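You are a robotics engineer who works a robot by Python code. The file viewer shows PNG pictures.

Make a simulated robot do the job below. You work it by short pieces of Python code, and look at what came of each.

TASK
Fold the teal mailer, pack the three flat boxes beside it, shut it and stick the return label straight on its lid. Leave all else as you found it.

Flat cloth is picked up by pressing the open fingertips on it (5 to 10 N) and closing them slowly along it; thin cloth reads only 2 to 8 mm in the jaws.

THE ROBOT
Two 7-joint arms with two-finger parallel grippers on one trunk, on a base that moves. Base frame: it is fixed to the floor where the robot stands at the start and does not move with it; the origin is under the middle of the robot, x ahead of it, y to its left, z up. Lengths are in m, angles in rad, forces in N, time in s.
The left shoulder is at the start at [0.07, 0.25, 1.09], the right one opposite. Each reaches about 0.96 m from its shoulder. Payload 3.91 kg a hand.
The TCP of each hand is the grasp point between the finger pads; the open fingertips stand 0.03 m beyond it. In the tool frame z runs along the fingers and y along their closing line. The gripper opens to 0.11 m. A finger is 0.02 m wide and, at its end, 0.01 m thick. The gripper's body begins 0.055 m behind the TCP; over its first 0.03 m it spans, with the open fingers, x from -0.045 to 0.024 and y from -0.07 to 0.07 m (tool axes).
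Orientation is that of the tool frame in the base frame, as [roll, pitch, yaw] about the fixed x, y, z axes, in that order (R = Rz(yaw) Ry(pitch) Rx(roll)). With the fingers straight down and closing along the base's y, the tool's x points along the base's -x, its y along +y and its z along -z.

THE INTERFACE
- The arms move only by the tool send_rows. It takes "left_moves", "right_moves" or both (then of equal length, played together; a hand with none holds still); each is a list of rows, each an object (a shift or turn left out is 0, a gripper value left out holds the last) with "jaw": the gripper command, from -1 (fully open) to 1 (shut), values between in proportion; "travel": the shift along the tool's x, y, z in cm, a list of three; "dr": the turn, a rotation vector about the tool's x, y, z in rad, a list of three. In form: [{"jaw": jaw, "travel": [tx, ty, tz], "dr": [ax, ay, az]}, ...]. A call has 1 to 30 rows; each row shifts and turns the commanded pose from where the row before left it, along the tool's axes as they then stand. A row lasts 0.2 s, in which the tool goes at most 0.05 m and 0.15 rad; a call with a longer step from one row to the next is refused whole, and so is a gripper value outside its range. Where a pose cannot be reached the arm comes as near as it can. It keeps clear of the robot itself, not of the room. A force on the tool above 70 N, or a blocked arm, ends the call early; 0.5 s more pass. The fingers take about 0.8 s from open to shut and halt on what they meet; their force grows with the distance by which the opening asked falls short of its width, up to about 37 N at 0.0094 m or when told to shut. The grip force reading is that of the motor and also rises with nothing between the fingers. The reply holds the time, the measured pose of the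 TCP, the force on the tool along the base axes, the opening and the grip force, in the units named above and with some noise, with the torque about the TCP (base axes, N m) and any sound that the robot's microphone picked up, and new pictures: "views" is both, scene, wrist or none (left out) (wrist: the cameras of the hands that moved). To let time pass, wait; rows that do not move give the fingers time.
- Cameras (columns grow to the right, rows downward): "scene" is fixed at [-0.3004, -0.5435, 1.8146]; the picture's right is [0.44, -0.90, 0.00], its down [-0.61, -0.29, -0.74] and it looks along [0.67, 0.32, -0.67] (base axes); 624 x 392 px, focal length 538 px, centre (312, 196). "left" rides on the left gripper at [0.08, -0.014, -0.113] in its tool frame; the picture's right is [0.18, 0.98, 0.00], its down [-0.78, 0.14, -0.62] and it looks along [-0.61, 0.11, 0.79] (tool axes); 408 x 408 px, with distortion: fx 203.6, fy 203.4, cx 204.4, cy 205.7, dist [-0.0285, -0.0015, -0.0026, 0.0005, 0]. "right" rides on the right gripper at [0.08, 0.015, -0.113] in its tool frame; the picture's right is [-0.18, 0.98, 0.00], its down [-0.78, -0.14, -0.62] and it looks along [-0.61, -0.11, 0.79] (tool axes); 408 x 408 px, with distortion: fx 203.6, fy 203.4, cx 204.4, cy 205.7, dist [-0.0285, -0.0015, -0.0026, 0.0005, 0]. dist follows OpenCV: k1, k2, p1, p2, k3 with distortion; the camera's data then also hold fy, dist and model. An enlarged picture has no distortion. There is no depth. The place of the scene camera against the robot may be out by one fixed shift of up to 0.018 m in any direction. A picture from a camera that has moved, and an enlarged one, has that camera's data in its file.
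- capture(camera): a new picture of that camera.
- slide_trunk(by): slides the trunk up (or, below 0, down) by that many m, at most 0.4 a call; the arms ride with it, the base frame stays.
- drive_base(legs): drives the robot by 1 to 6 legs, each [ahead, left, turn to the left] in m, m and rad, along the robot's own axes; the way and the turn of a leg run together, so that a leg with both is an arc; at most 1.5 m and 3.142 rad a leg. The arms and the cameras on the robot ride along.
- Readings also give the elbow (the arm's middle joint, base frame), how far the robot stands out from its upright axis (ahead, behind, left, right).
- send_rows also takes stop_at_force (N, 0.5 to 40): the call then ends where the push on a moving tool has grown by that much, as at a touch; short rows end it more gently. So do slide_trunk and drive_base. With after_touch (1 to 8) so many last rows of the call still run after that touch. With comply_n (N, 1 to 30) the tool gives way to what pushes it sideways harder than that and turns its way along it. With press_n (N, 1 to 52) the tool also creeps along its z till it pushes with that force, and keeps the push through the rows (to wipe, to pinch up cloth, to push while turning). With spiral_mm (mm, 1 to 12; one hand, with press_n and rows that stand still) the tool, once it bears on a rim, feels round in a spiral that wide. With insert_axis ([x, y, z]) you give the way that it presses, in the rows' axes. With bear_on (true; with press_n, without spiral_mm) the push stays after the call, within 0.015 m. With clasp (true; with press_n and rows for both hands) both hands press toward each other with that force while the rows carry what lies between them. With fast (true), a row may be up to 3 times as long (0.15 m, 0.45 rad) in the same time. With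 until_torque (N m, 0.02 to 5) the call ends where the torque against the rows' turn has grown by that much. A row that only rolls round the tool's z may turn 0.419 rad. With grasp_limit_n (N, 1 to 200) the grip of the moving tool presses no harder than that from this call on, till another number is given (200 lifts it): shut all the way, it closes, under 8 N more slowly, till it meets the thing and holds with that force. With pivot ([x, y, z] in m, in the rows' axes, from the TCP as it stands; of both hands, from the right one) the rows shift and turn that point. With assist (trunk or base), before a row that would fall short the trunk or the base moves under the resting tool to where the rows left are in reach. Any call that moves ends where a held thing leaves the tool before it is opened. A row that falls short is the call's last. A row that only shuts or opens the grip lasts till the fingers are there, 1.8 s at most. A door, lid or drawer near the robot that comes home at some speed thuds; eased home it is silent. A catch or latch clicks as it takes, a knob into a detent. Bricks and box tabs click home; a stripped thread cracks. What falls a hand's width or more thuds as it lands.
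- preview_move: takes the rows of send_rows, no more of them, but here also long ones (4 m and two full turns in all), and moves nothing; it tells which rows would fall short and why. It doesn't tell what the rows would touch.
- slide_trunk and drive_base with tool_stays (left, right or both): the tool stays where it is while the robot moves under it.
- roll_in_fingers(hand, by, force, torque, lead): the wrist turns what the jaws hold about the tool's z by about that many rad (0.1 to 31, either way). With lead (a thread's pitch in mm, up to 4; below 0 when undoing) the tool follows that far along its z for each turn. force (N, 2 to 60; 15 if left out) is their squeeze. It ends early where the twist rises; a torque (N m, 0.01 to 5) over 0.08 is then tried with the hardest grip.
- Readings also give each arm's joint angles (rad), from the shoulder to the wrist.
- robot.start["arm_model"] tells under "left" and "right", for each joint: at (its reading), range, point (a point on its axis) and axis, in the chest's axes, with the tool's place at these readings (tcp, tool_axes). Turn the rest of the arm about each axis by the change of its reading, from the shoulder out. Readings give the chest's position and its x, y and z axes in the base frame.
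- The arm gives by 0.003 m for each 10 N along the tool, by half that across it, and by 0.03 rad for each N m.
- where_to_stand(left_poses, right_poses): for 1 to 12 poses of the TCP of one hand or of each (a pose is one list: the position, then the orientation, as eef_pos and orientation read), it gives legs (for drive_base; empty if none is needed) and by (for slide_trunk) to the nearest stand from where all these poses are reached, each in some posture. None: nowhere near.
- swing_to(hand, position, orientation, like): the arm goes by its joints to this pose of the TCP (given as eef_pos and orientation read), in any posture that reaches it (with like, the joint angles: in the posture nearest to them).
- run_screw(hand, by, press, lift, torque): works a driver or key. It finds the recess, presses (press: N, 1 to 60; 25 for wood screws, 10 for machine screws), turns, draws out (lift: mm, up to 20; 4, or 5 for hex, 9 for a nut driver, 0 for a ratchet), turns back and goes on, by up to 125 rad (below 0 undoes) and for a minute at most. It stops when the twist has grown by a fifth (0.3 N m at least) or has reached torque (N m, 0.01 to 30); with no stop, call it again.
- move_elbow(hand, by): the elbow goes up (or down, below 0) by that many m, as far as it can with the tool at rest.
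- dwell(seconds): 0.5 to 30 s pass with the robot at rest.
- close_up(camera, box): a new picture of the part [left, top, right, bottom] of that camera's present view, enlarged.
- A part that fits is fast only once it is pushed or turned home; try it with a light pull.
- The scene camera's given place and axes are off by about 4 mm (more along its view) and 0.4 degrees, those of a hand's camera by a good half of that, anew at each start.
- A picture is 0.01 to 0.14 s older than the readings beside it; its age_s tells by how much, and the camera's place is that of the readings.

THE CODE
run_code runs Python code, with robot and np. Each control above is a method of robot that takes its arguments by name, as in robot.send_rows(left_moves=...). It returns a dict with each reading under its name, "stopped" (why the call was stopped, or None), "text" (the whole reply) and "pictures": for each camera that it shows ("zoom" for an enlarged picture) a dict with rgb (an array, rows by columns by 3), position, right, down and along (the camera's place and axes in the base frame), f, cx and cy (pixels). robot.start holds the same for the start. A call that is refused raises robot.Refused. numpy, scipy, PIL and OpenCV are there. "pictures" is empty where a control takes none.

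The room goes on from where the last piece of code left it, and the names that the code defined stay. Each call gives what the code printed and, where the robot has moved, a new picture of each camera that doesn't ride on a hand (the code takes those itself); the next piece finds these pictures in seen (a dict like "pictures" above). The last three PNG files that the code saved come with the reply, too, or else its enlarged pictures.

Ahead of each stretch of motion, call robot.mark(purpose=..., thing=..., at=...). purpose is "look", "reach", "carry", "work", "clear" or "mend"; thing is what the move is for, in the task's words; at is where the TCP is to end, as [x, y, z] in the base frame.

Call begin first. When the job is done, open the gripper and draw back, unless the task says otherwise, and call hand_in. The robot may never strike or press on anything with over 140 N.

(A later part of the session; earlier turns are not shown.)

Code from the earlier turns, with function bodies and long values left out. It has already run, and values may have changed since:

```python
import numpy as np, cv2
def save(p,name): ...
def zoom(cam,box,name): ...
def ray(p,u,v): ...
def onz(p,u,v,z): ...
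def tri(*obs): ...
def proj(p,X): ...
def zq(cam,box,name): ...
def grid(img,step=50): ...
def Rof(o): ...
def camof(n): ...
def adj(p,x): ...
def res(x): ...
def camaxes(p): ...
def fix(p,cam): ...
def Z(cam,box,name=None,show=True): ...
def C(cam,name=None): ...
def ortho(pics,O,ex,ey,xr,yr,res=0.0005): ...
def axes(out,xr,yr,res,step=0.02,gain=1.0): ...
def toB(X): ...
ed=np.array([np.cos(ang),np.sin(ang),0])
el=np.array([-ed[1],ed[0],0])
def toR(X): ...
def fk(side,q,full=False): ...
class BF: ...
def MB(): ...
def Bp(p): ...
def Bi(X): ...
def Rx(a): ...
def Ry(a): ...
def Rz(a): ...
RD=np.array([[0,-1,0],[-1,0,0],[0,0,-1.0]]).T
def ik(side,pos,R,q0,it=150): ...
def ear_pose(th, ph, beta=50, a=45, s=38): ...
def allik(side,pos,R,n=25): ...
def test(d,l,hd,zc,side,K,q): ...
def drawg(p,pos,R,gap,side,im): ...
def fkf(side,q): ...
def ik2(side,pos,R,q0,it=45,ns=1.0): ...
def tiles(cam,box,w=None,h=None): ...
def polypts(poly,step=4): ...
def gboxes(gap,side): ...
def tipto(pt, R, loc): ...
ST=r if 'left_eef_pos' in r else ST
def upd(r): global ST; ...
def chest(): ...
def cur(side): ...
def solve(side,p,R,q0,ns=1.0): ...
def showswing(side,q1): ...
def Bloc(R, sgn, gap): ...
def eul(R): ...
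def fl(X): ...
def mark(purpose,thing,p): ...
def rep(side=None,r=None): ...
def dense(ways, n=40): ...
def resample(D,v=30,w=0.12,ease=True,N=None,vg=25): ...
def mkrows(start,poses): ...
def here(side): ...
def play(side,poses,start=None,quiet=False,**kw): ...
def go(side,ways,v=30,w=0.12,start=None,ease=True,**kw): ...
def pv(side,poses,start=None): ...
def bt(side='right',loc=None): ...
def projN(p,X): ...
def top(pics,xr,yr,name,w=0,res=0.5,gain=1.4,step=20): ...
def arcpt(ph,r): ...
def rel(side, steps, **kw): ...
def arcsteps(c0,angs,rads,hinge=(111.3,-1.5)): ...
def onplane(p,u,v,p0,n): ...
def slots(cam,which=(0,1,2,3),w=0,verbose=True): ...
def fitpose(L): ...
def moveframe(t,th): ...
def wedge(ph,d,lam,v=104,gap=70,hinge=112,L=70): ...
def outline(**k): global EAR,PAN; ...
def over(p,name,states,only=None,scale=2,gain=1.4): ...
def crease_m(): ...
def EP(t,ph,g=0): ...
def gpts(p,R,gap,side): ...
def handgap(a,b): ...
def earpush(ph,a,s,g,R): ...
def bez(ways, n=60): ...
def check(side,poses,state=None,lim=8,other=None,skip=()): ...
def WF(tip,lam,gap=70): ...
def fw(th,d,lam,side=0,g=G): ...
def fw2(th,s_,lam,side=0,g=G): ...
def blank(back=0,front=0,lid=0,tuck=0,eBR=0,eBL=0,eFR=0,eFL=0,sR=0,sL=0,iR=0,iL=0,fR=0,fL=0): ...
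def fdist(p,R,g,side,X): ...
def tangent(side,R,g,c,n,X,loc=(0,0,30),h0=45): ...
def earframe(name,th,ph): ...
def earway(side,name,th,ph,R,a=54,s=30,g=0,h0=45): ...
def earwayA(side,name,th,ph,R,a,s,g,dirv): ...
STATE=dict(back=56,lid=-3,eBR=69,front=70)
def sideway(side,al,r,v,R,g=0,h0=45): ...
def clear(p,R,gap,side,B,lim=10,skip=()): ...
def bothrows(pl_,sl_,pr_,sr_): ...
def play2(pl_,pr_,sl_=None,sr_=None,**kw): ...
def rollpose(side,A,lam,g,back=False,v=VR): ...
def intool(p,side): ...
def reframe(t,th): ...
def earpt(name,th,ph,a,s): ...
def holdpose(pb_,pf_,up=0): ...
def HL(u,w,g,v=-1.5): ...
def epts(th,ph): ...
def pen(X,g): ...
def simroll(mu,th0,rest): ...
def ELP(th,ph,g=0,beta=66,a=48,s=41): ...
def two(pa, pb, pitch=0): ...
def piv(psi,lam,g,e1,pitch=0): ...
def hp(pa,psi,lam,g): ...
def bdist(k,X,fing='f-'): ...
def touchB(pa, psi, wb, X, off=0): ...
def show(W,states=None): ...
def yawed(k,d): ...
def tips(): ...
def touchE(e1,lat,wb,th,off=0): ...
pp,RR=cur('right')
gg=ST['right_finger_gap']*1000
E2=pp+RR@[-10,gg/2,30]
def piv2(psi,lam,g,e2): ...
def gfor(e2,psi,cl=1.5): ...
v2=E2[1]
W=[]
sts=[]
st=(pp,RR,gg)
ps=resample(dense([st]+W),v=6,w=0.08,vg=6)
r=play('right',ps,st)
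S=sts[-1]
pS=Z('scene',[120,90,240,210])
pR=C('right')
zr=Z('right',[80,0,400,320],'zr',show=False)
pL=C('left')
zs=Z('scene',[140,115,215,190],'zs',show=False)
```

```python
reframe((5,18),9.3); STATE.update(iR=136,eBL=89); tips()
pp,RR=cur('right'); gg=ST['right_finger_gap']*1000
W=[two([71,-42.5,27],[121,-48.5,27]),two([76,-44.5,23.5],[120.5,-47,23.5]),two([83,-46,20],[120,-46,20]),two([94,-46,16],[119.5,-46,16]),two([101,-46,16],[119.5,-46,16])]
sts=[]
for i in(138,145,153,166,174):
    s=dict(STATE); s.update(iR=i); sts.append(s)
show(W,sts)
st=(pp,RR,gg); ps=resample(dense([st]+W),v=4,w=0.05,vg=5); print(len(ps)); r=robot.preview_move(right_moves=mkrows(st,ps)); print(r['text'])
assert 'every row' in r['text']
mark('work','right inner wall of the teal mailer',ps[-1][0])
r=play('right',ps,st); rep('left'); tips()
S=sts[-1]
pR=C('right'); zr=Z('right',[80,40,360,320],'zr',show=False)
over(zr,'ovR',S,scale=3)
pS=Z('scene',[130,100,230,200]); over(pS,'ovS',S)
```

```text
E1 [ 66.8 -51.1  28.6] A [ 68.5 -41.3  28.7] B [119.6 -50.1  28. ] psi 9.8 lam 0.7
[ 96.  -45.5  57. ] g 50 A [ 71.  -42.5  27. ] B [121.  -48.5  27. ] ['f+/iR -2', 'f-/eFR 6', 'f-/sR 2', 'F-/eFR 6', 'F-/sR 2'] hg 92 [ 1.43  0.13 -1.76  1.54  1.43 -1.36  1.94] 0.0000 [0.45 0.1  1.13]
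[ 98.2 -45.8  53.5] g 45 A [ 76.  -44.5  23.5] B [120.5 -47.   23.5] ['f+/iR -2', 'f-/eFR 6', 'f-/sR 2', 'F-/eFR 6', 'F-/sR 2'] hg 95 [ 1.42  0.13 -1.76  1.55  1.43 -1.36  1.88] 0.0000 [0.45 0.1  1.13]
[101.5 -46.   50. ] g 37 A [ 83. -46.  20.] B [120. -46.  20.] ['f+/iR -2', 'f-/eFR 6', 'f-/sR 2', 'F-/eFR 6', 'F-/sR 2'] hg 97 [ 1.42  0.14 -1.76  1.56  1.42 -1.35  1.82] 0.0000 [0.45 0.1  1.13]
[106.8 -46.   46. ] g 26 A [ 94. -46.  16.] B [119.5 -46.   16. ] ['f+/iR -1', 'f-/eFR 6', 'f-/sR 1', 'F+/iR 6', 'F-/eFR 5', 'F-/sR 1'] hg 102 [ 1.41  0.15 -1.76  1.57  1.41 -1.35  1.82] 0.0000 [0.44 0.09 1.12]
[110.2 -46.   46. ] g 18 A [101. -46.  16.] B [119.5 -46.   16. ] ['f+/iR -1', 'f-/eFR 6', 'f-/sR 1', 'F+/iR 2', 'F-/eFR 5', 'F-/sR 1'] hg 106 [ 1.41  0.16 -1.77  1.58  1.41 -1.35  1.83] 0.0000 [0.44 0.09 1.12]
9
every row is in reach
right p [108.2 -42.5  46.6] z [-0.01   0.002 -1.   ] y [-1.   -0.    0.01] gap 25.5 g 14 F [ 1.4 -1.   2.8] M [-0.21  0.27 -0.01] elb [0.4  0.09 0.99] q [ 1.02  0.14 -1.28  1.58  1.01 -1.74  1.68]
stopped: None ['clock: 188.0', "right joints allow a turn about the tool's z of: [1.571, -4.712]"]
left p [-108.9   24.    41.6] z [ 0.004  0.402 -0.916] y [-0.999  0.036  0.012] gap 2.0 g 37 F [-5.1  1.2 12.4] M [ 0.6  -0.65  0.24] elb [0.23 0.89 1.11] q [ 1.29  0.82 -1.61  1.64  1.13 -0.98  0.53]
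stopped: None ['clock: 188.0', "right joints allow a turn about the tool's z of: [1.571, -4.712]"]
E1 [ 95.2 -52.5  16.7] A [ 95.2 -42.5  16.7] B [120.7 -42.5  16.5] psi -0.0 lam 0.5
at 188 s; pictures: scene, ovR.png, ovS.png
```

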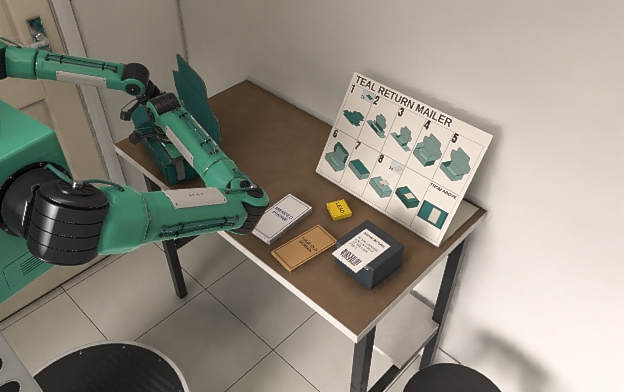

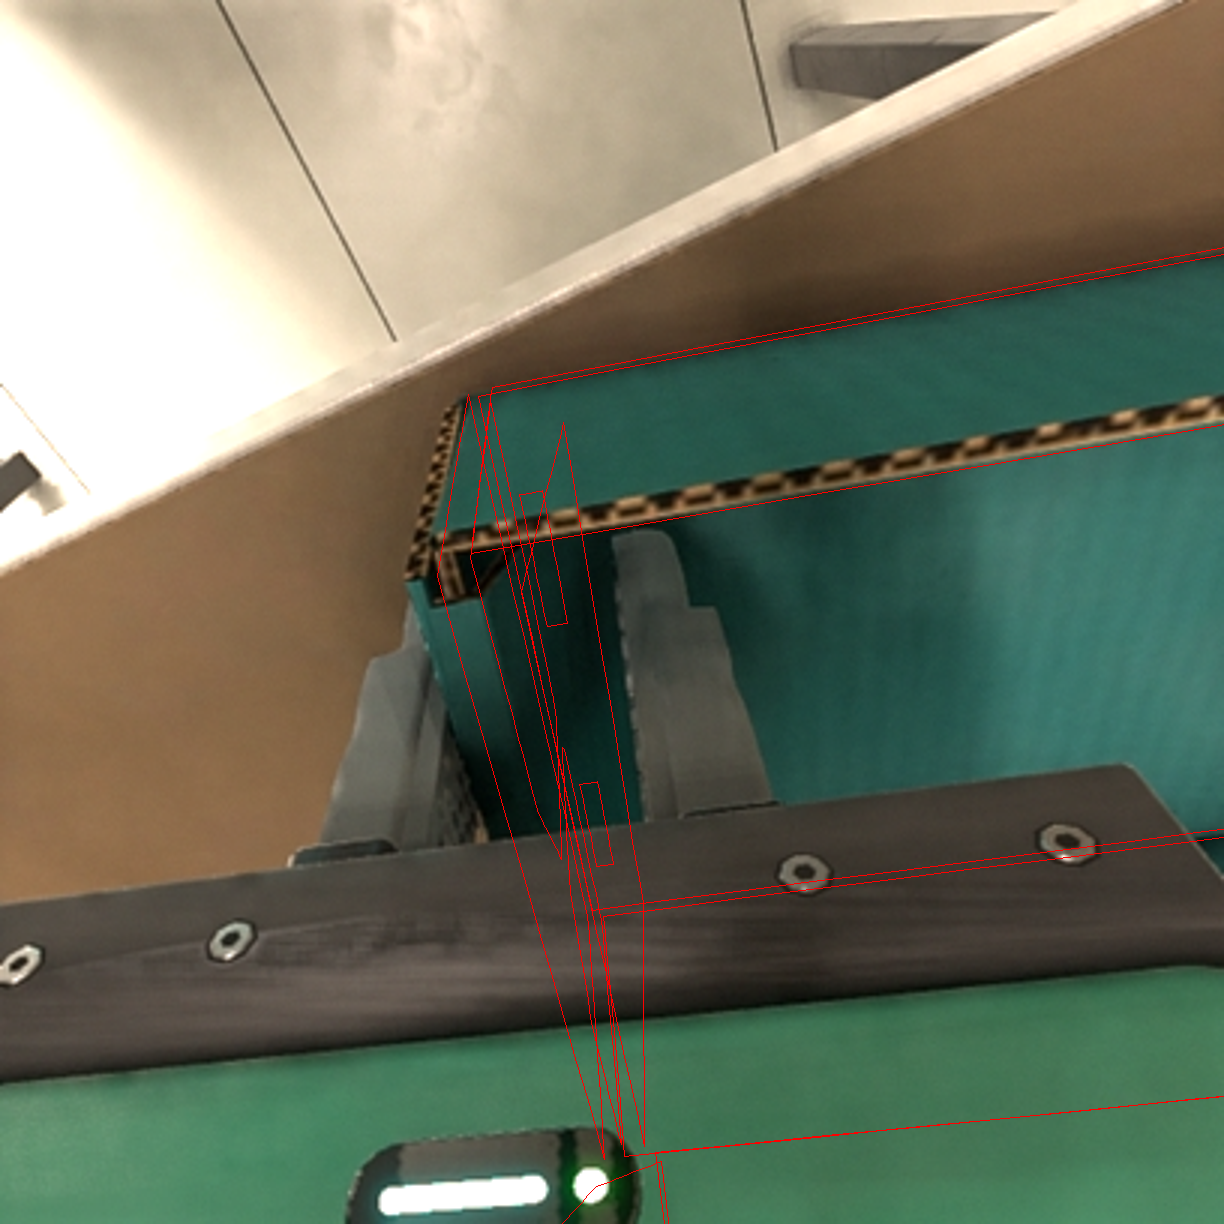

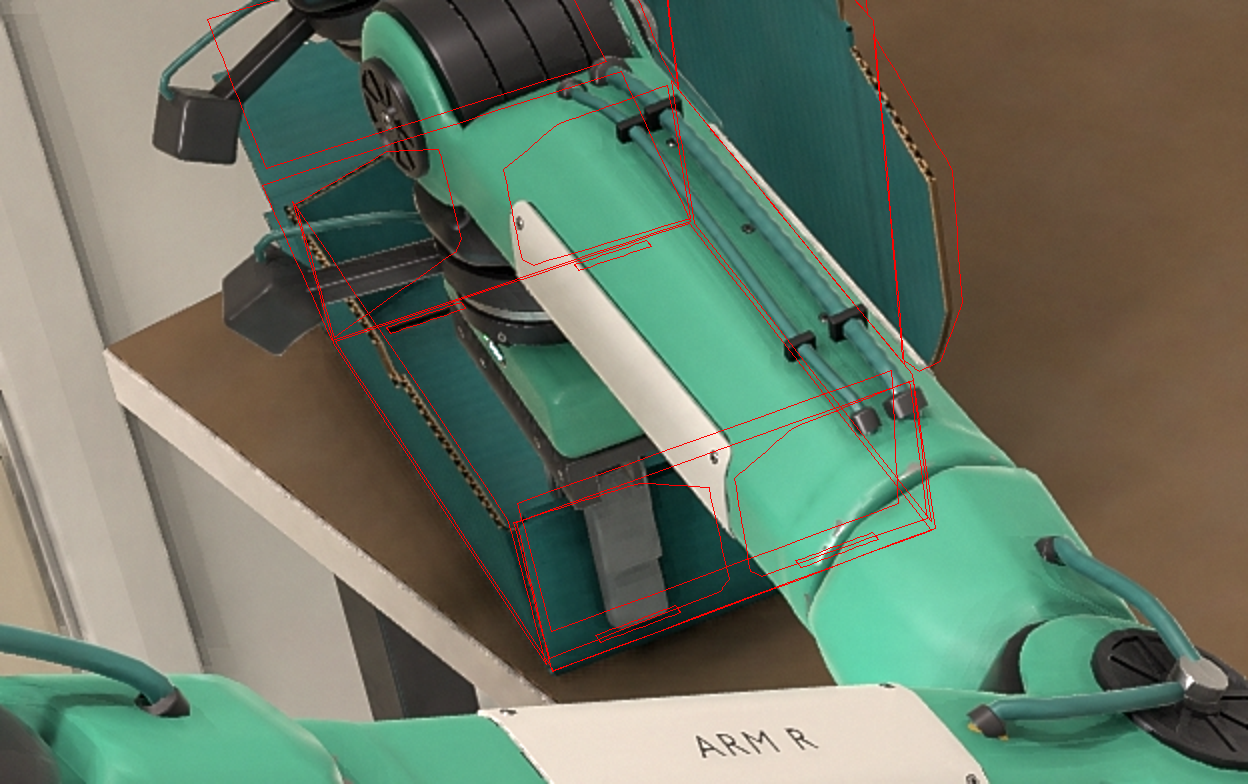

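```python
pp,RR=cur('right'); st=(pp,RR,25.5)
ps=[(pp+[1.0,0,0.7],RR,17),(pp+[2.4,0,1.5],RR,11),(pp+[3.8,0,2.0],RR,5),(pp+[5.0,0,2.2],RR,0),(pp+[5.3,0,2.2],RR,0),(pp+[5.3,0,2.2],RR,0)]
mark('work','right inner wall of the teal mailer',ps[-1][0])
r=play('right',ps,st,grasp_limit_n=200); rep('left'); tips(); print(r['text'][-600:])
S=dict(STATE); S.update(iR=180)
pR=C('right'); zr=Z('right',[130,100,290,260],'zr')
pS=Z('scene',[150,130,220,200],'zs')
```

```text
right p [115.1 -43.6  48. ] z [-0.002  0.    -1.   ] y [-1.     0.005  0.002] gap 8.7 g 30 F [ 4.6 -0.8  4. ] M [-0.17 -0.11 -0.05] elb [0.4  0.08 0.99] q [ 1.02  0.15 -1.27  1.6   1.02 -1.76  1.69]
stopped: None ['clock: 189.7', "right joints allow a turn about the tool's z of: [1.571, -4.712]"]
left p [-109.7   24.8   41. ] z [ 0.003  0.4   -0.917] y [-0.999  0.035  0.012] gap 2.1 g 36 F [-6.8  1.8 11.5] M [ 0.54 -0.63  0.36] elb [0.23 0.89 1.11] q [ 1.29  0.82 -1.61  1.64  1.13 -0.98  0.53]
stopped: None ['clock: 189.7', "right joints allow a turn about the tool's z of: [1.571, -4.712]"]
E1 [110.7 -53.5  18. ] A [110.7 -43.5  18. ] B [119.4 -43.6  18. ] psi 0.3 lam 0.1
.2808, 0.8512]
right_orientation: [3.14, 0.0, 2.58]
right_force: [-3.1, -3.5, 4.0]
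right_moment: [0.0, 0.2, -0.05]
right_finger_gap: 0.0087
right_grasp_force: 29.8
right_joint angles: [1.018, 0.152, -1.274, 1.597, 1.016, -1.756, 1.688]
right_elbow: [0.4012, -0.0428, 0.9858]
right joints allow a turn about the tool's z of: [1.571, -4.712]
trunk travel left (down, up): [-0.624, 0.316]
robot x, y, heading: [0.047, 0.317, -0.181]
stands out: [0.696, 0.29, 0.604, 0.36]
chest position: [0.0521, 0.3184, 1.1884]
chest axes: [[0.9836, -0.1805, -0.0031], [0.1805, 0.9836, -0.0011], [0.0032, 0.0005, 1.0]]
at 190 s; pictures: scene, zr.png, zs.png
```

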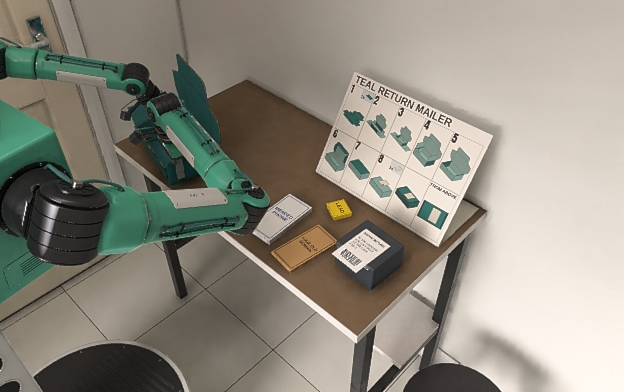

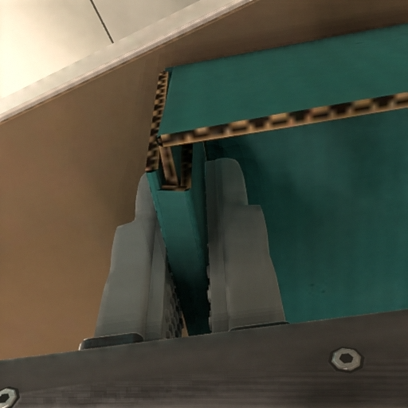

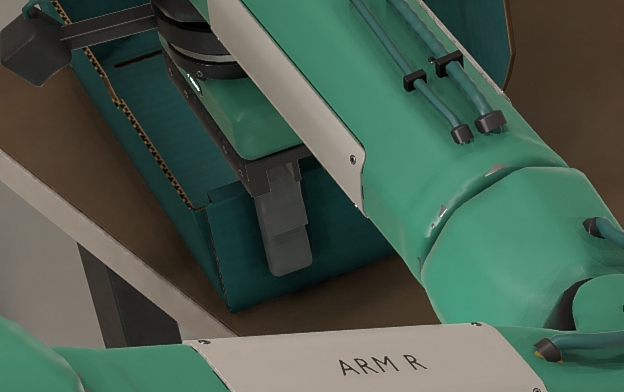

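```python
print(r['text'][:700])
zr=Z('right',[165,135,233,203],'zr',show=False)
S=dict(STATE); S.update(iR=180)
over(zr,'ovR',S,only=['none'],scale=3,gain=1.8)
zs=Z('scene',[165,155,195,185],'zs',show=False); over(zs,'ovS',S,only=['none'],scale=2,gain=2.2)
```

```text
clock: 189.7
left_eef_pos: [0.7523, 0.4356, 0.8442]
left_orientation: [3.129, 0.411, 2.545]
left_force: [5.1, 4.8, 11.5]
left_still pressing with: 12
left_moment: [-0.82, -0.12, 0.36]
left_finger_gap: 0.0021
left_grasp_force: 36.4
left_joint angles: [1.293, 0.817, -1.614, 1.641, 1.133, -0.979, 0.534]
left_elbow: [0.4857, 0.7767, 1.1093]
right_eef_pos: [0.5755, 0.2808, 0.8512]
right_orientation: [3.14, 0.0, 2.58]
right_force: [-3.1, -3.5, 4.0]
right_moment: [0.0, 0.2, -0.05]
right_finger_gap: 0.0087
right_grasp_force: 29.8
right_joint angles: [1.018, 0.152, -1.274, 1.597, 1.016, -1.756, 1.688]
right_elbow: [0.4012, -0.0428, 0.9858]
right joints allow a turn about the tool's z of: [1.571, -4.7
at 190 s; pictures: ovR.png, ovS.png
```

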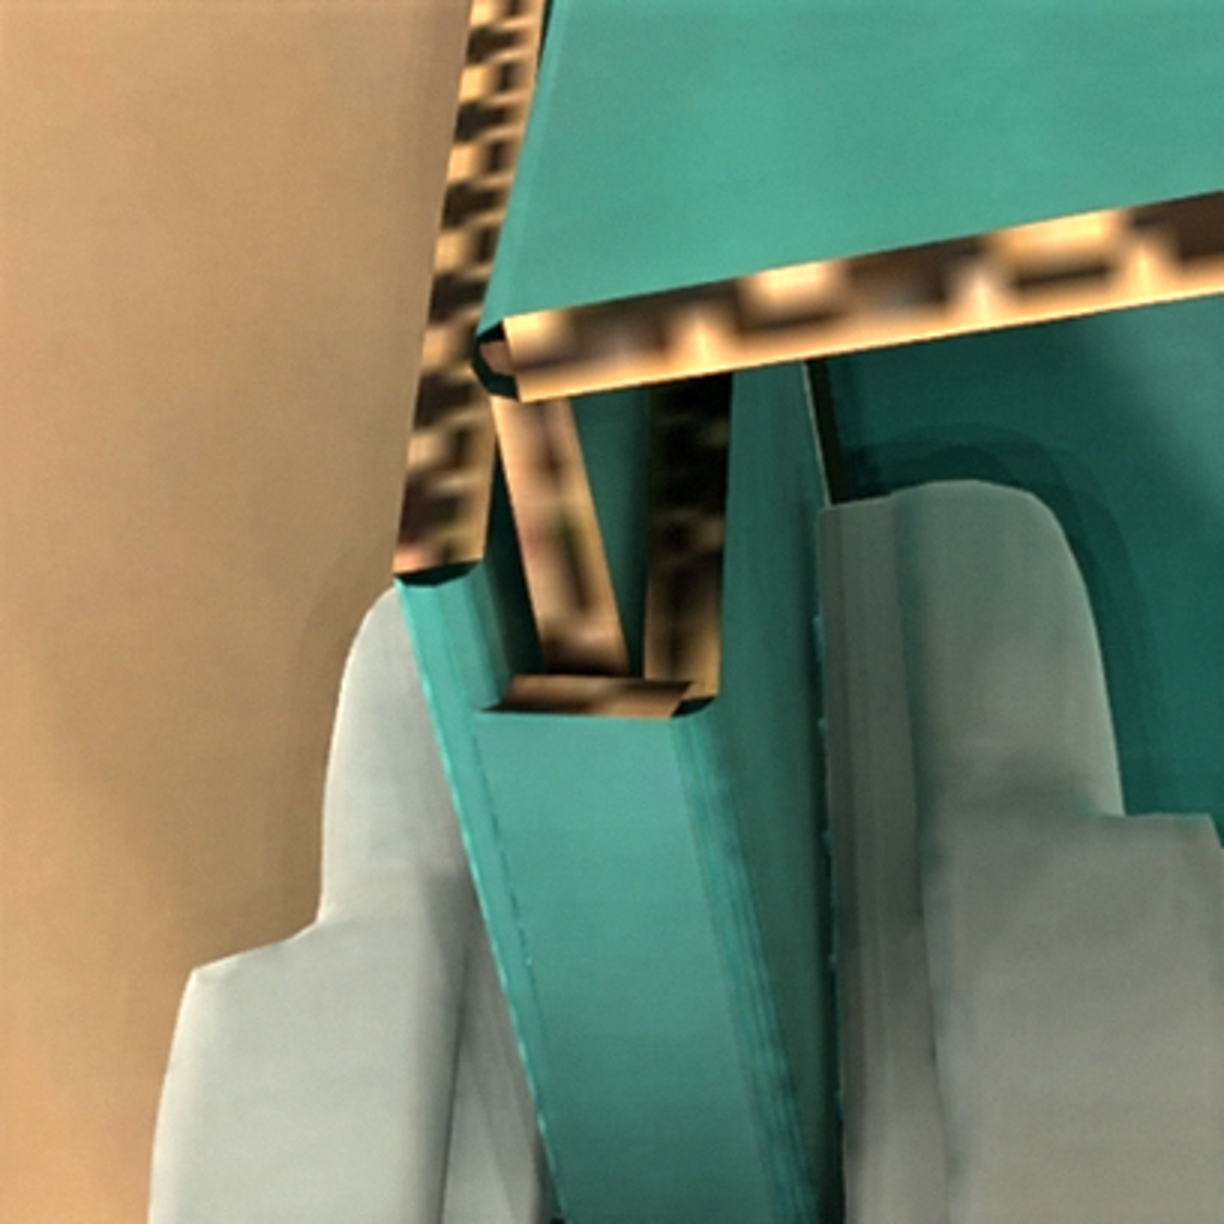

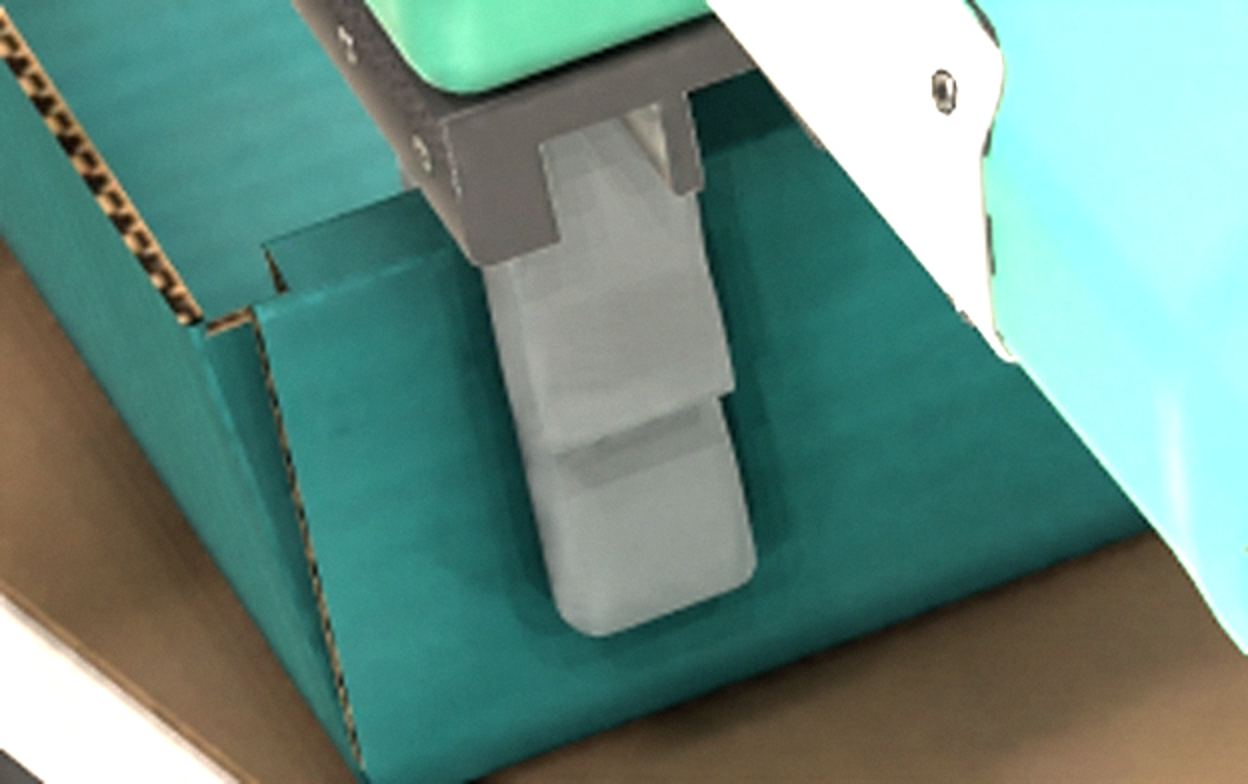

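```python
pp,RR=cur('right'); st=(pp,RR,0)
ps=[(pp+[0,0,-d],RR,0) for d in(1.5,3.5,5.5,7.5,9,9)]
mark('work','right inner wall of the teal mailer',ps[-1][0])
r=play('right',ps,st,grasp_limit_n=18); rep('left'); tips()
zr=Z('right',[165,135,233,203],'zr',show=False)
over(zr,'ovR',S,only=['none'],scale=2,gain=1.8)
zs=Z('scene',[165,155,195,185],'zs',show=False); over(zs,'ovS',S,only=['none'],scale=1,gain=2.2)
```

```text
right p [115.2 -44.1  46.4] z [-0.002  0.005 -1.   ] y [-1.     0.003  0.002] gap 8.9 g 20 F [ 6.2 -0.1 21. ] M [-0.13 -0.32 -0.03] elb [0.39 0.08 0.98] q [ 1.02  0.15 -1.27  1.59  1.01 -1.75  1.68]
stopped: None ['clock: 191.0', "right joints allow a turn about the tool's z of: [1.571, -4.712]"]
left p [-109.5   24.6   40.8] z [-0.     0.404 -0.915] y [-0.999  0.029  0.013] gap 2.1 g 36 F [-7.6  3.7 13. ] M [ 0.67 -0.61  0.38] elb [0.23 0.89 1.11] q [ 1.29  0.82 -1.61  1.64  1.13 -0.97  0.54]
stopped: None ['clock: 191.0', "right joints allow a turn about the tool's z of: [1.571, -4.712]"]
E1 [110.7 -53.9  16.4] A [110.7 -43.9  16.4] B [119.6 -43.9  16.4] psi 0.2 lam 0.1
at 192 s; pictures: scene, ovR.png, ovS.png
```

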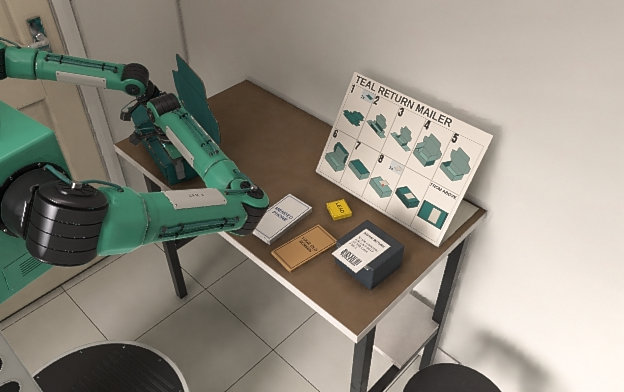

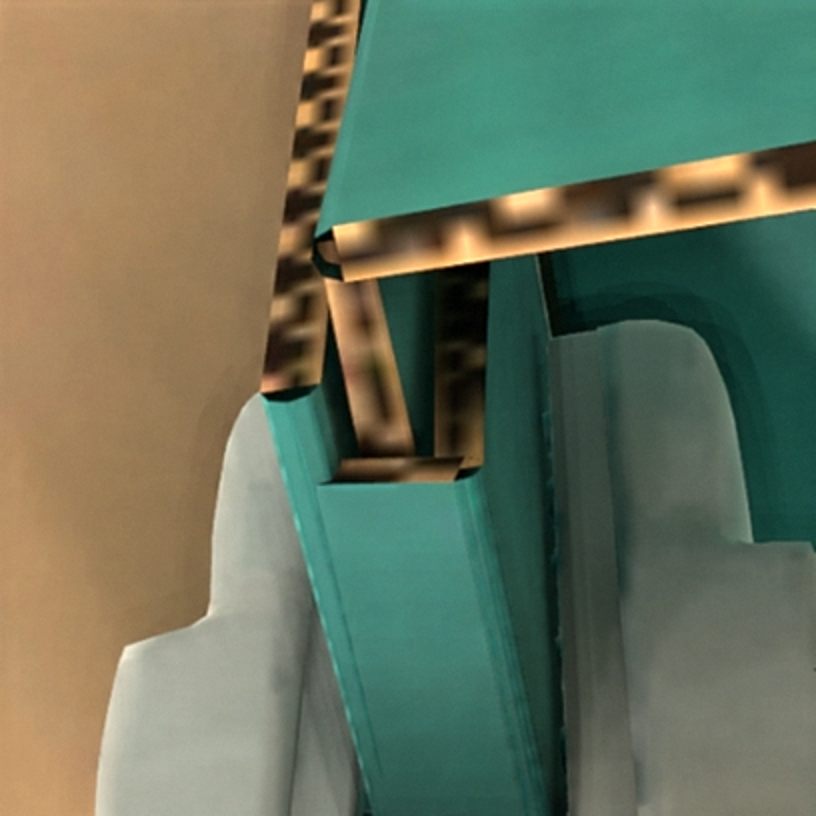

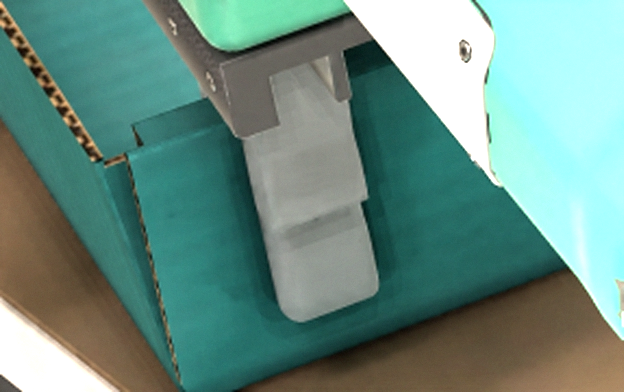

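```python
R=cur('right')[1]
rows=[{'jaw':1.0,'travel':fl(R.T@np.array([0,0,-d])/10)} for d in(0,0,1,1,1,0,0)]
mark('work','right inner wall of the teal mailer',cur('right')[0]+[0,0,-6])
r=upd(robot.send_rows(right_moves=rows,grasp_limit_n=8)); rep(); tips()
zr=Z('right',[165,135,233,203],'zr',show=False)
over(zr,'ovR',S,only=['none'],scale=2,gain=1.8)
zs=Z('scene',[165,155,195,185],'zs',show=False); over(zs,'ovS',S,only=['none'],scale=1,gain=2.2)
```

```text
left p [-109.7   24.7   40.8] z [ 0.003  0.402 -0.916] y [-0.999  0.033  0.012] gap 2.1 g 37 F [-7.5  1.7 11.7] M [ 0.64 -0.63  0.36] elb [0.23 0.89 1.11] q [ 1.29  0.82 -1.61  1.64  1.13 -0.98  0.53]
right p [114.7 -44.6  41. ] z [-0.001  0.012 -1.   ] y [-1.     0.003  0.001] gap 9.6 g 10 F [ 6.9  0.5 10.8] M [ 0.02 -0.2  -0.01] elb [0.39 0.08 0.98] q [ 1.01  0.15 -1.28  1.59  1.   -1.74  1.68]
stopped: None ['clock: 193.0', "right joints allow a turn about the tool's z of: [1.571, -4.712]", 'heard: click, click']
E1 [109.9 -54.2  10.9] A [109.9 -44.3  11. ] B [119.5 -44.3  11. ] psi 0.2 lam 0.0
at 193 s; pictures: scene, ovR.png, ovS.png
```

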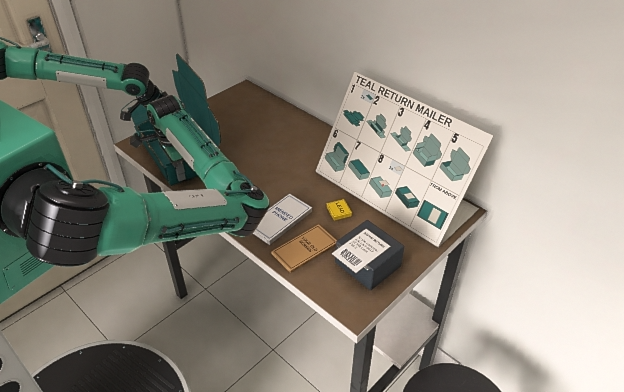

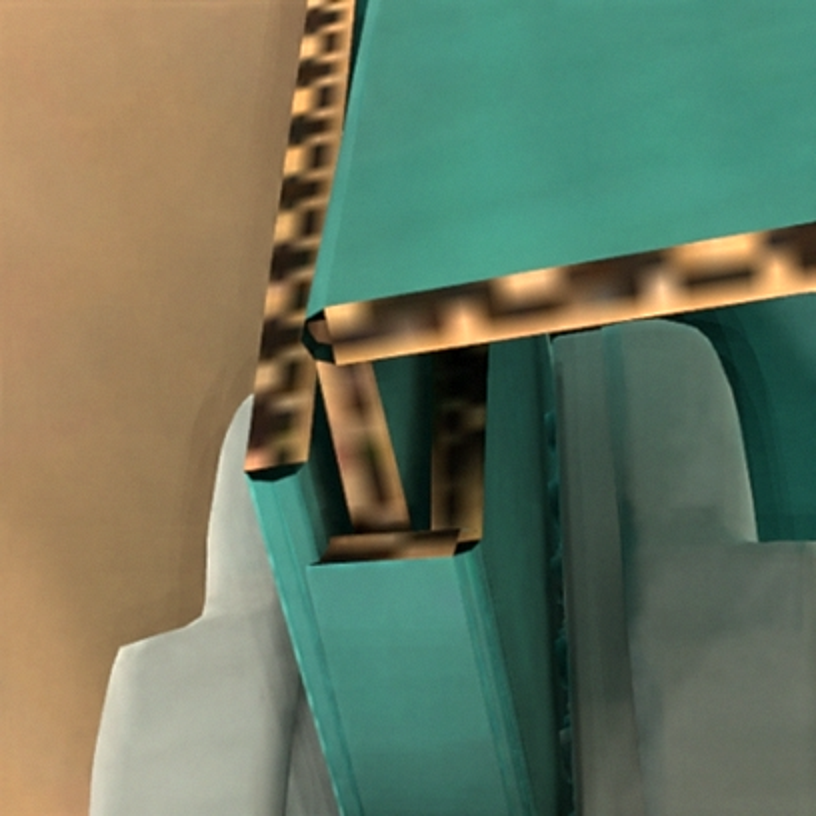

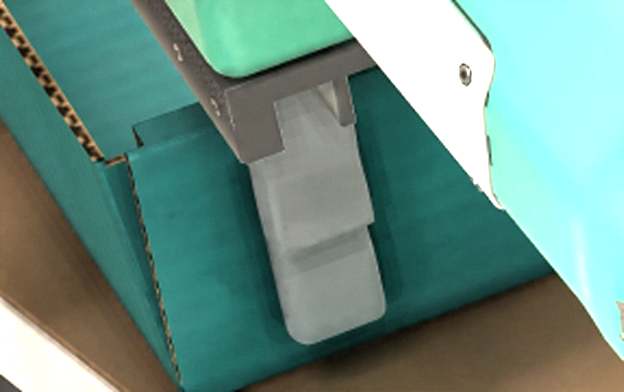

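```python
R=cur('right')[1]
rows=[{'jaw':1.0,'travel':fl(R.T@np.array([0.3,0,-d])/10)} for d in(1.5,1.5,1,0)]
r=upd(robot.send_rows(right_moves=rows)); rep('right')
mark('work','hold the teal mailer by its right wall',cur('right')[0])
r=upd(robot.send_rows(right_moves=[{'jaw':1.0,'travel':[0,0,0]}]*2,grasp_limit_n=200)); rep()
zr=Z('right',[165,135,233,203],'zr',show=False)
over(zr,'ovR',S,only=['none'],scale=2,gain=1.8)
STATE.update(iR=180,front=86,back=89,eBL=90,eFL=84,sL=35)
pL=C('left'); over(pL,'ovL',STATE)
pS=Z('scene',[110,70,240,200]); over(pS,'ovS',STATE)
```

```text
right p [114.  -43.7  37.2] z [-0.004  0.008 -1.   ] y [-1.     0.005  0.004] gap 9.5 g 9 F [ 5.3 -0.6 10.7] M [-0.   -0.09 -0.02] elb [0.39 0.08 0.98] q [ 1.    0.15 -1.28  1.59  0.99 -1.74  1.68]
stopped: None ['clock: 193.9', "right joints allow a turn about the tool's z of: [1.571, -4.712]"]
left p [-109.7   24.7   40.8] z [ 0.002  0.402 -0.915] y [-0.999  0.032  0.012] gap 2.1 g 37 F [-6.6  1.8 12.1] M [ 0.63 -0.61  0.3 ] elb [0.23 0.89 1.11] q [ 1.29  0.82 -1.61  1.64  1.13 -0.98  0.53]
right p [114.  -43.7  36.9] z [-0.005  0.007 -1.   ] y [-1.    -0.001  0.005] gap 8.8 g 37 F [ 2.5 -2.  11.7] M [ 0.22 -0.22 -0.16] elb [0.39 0.08 0.98] q [ 1.    0.15 -1.28  1.59  1.   -1.74  1.68]
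stopped: None ['clock: 194.4', "right joints allow a turn about the tool's z of: [1.571, -4.712]"]
at 194 s; pictures: scene, ovR.png, ovL.png, ovS.png
```

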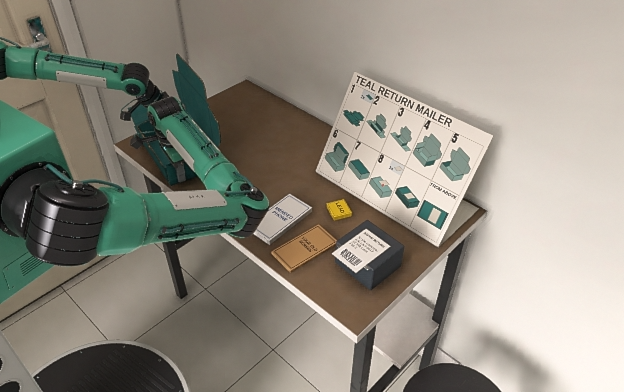

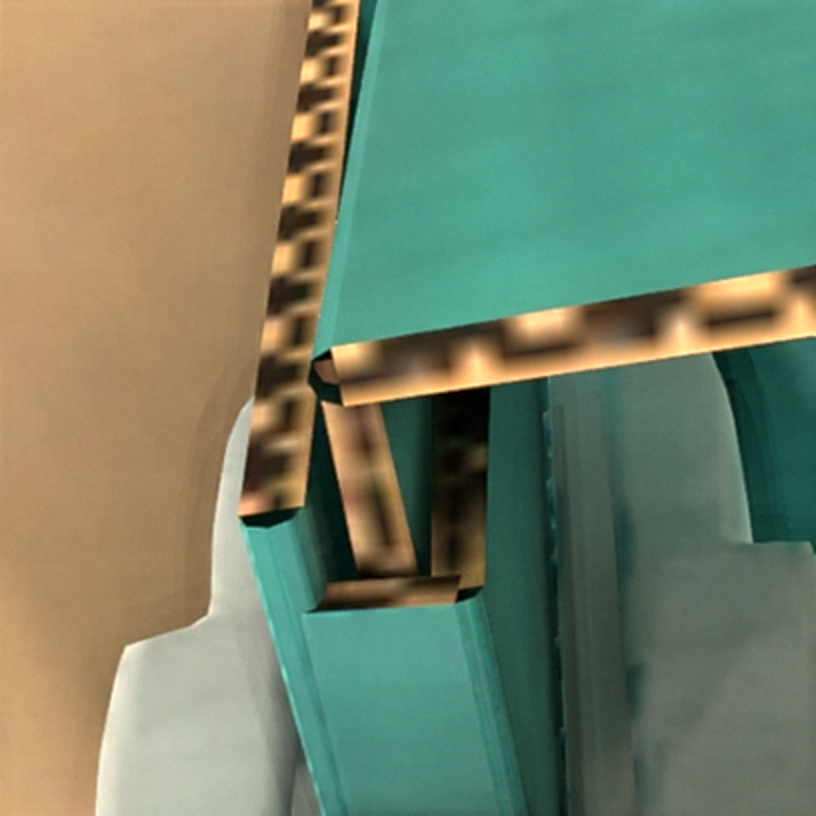

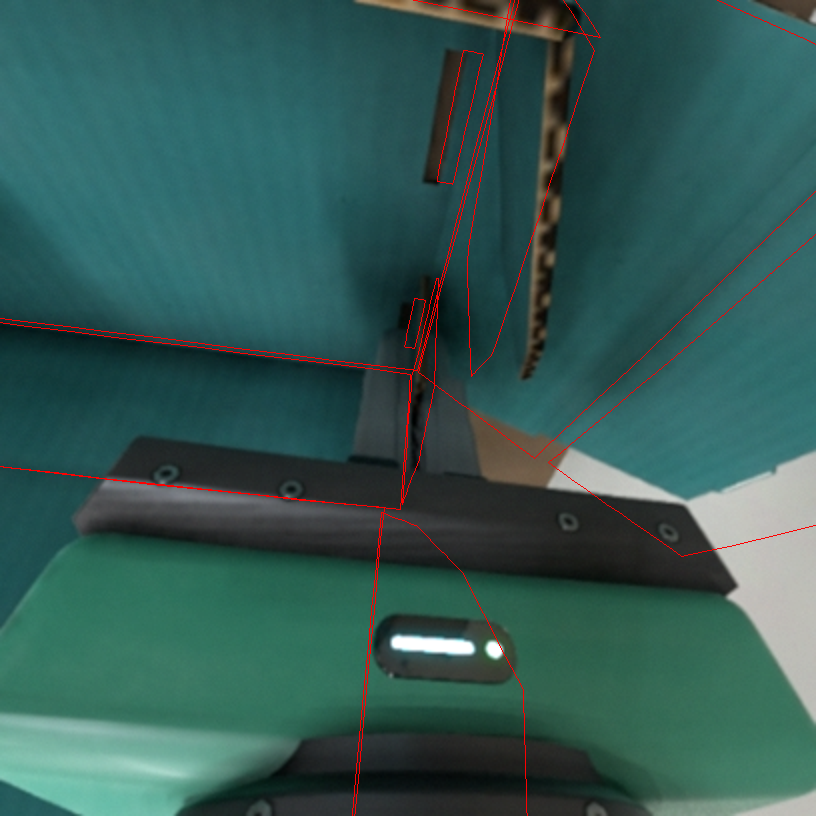

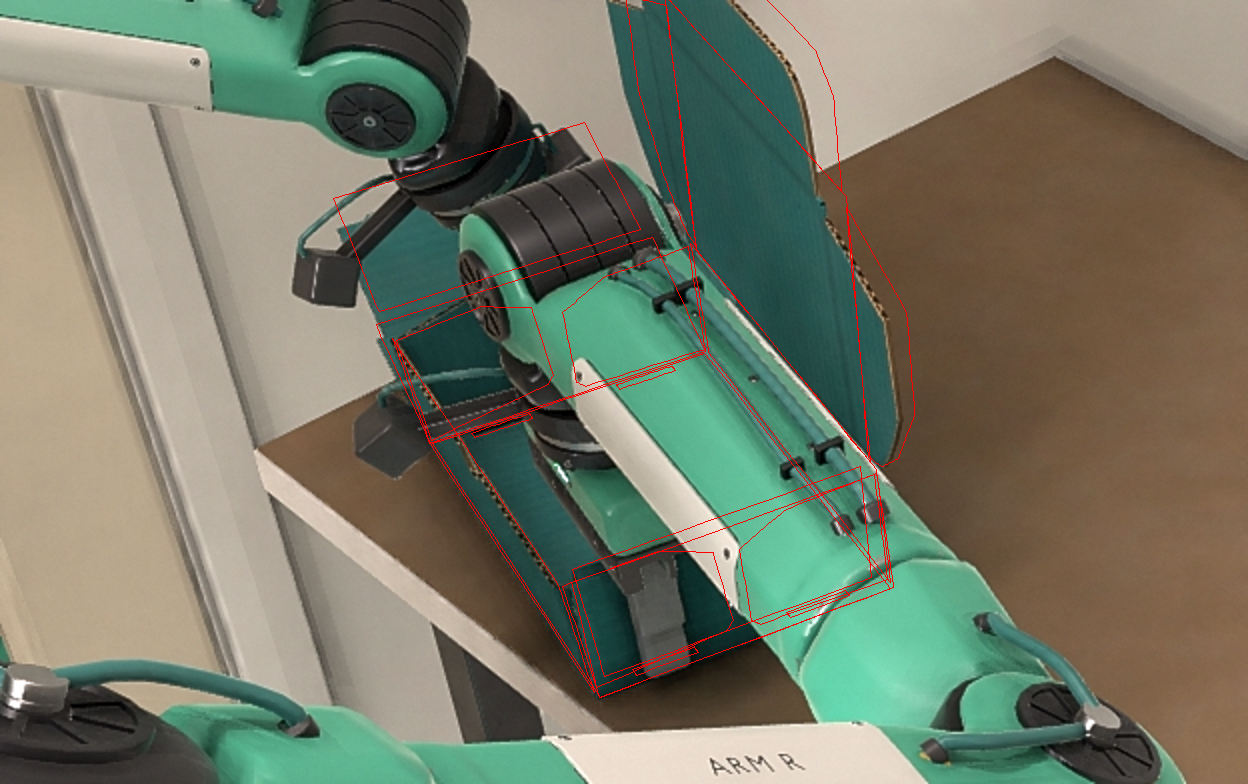

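```python
reframe((2.2,0),0.0)
Sa=dict(STATE); Sa.update(sL=22,eFL=73,lid=1); Sb=dict(Sa); Sb.update(sL=27,eFL=76)
over(pL,'ovL',[Sa,Sb],only=['sL','iL','eFL','slot','front'])
pS=Z('scene',[110,90,180,160]); over(pS,'ovS',[Sa,Sb],only=['sL','iL','eFL','slot','front'])
print(toR(Bp([0,0,0])),toR(Bp([-320,0,40])),np.degrees(np.arctan2(BF.ev@el,BF.ev@ed)))
```

```text
[0.5329 0.5412 0.8032] [0.6114 0.8514 0.8432] -14.199685493631382
at 194 s; pictures: ovL.png, ovS.png
```

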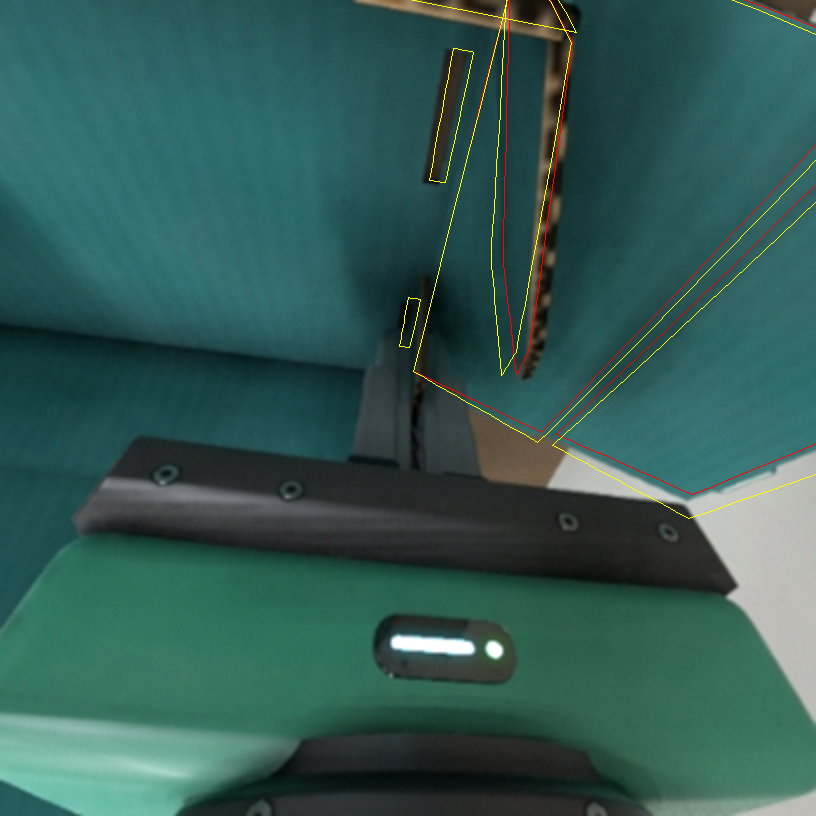

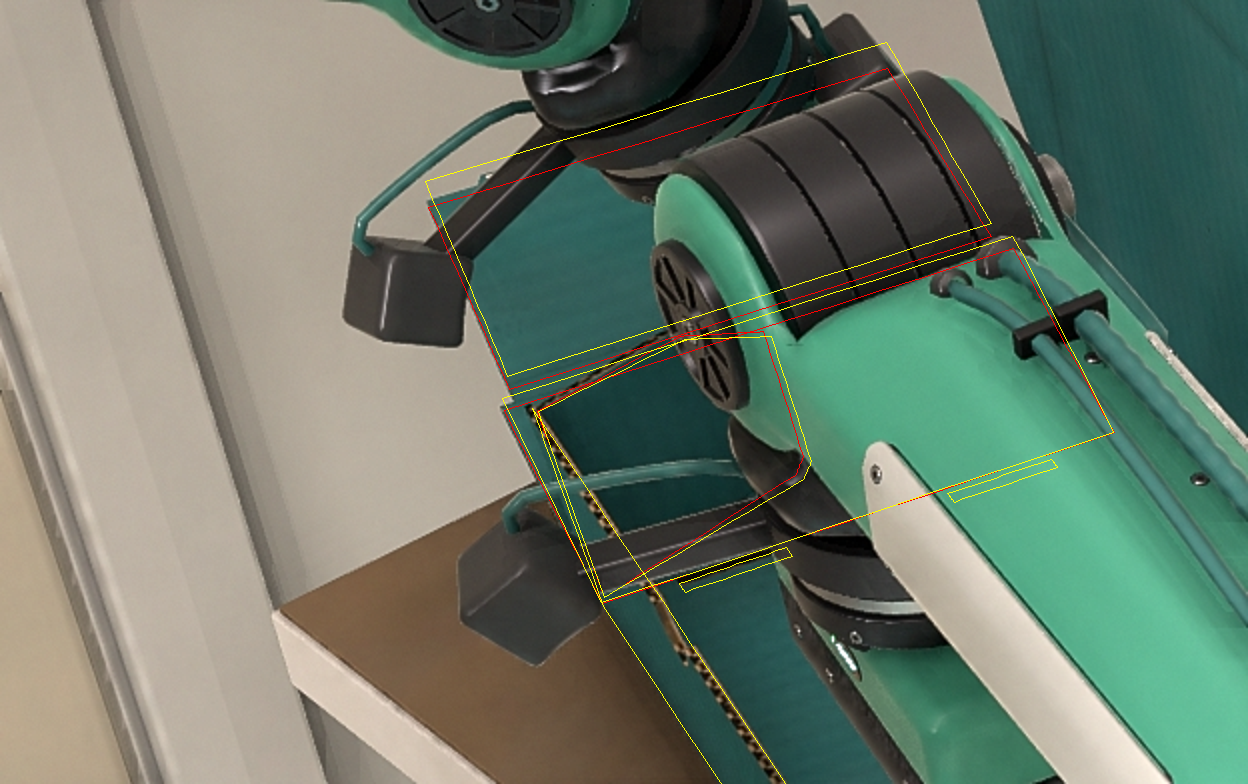

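```python
STATE.update(sL=22.5,eFL=73,lid=0,iL=0)
def RL(A,lam,g,back=False): return rollpose('left',A,lam,g,back,v=-2)
p0,R0=cur('left'); st=(p0,R0,2.2)
a1=(p0-R0[:,2]*4,R0,17); a2=(p0-R0[:,2]*45,R0,20); a3=(p0-R0[:,2]*85+[-8,0,0],R0,24)
a4=RL((205,100),18,45,True); a5=RL((275,82),35,58,True); a6=RL((242,37),35,58,True)
D=dense([st,a1,a2])[:-1]+bez([a2,a3,(a4[0]+[0,0,5],a4[1],a4[2]),(a5[0]+[-22,0,28],a5[1],a5[2]),a5])[:-1]+dense([a5,a6])
T1=resample(D,v=24,w=0.12,vg=16); print(len(T1))
Sx=dict(STATE); Sx.update(eBL=82)
check('left',T1[2:],Sx,lim=12)
q=np.array(ST['left_joint angles'])
for k in T1[::2]+[T1[-1]]:
    q,e,el_=solve('left',k[0],k[1],q); print(np.round(k[0],0),'%.0f'%k[2],np.round(q,2),'%.4f'%e,np.round(el_,2),np.round(toR(Bp(k[0]-k[1][:,2]*238)),2))
r=robot.preview_move(left_moves=mkrows(st,T1)); print(r['text'])
```

```text
16
left rows 14 hands 110 {'f+/eBL': (-1.0, 0), 'f-/iL': (1.0, 12), 'F-/iL': (10.0, 13)}
[-112.   24.   43.] 10 [ 1.2   0.81 -1.49  1.63  1.1  -1.04  0.5 ] 0.0000 [0.22 0.88 1.09] [0.49 0.67 1.06]
[-112.    8.   79.] 20 [ 1.24  0.86 -1.46  1.72  1.12 -1.1   0.51] 0.0000 [0.21 0.9  1.1 ] [0.48 0.67 1.1 ]
[-146.   -2.  105.] 27 [ 1.3   0.91 -1.46  1.66  1.34 -1.14  0.36] 0.0000 [0.2  0.91 1.12] [0.49 0.72 1.13]
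[-193.   -4.  113.] 35 [ 1.35  0.91 -1.48  1.47  1.6  -1.21  0.13] 0.0000 [0.2  0.91 1.13] [0.53 0.79 1.14]
[-241.   -4.  115.] 43 [ 1.38  0.88 -1.5   1.23  1.82 -1.32 -0.09] 0.0000 [0.21 0.9  1.14] [0.57 0.86 1.14]
[-288.   -4.  110.] 51 [ 1.39  0.79 -1.52  0.91  1.99 -1.48 -0.31] 0.0000 [0.24 0.88 1.14] [0.61 0.93 1.13]
[-325.   -4.   88.] 58 [ 1.35  0.6  -1.47  0.4   2.05 -1.69 -0.58] 0.0000 [0.29 0.83 1.11] [0.63 0.99 1.09]
[-297.   -4.   49.] 58 [ 1.27  0.64 -1.44  0.55  2.04 -1.59 -0.51] 0.0000 [0.27 0.84 1.09] [0.62 0.97 1.05]
[-290.   -4.   40.] 58 [ 1.25  0.65 -1.42  0.58  2.04 -1.57 -0.5 ] 0.0000 [0.27 0.84 1.09] [0.62 0.96 1.04]
every row is in reach
at 194 s; pictures: scene
```

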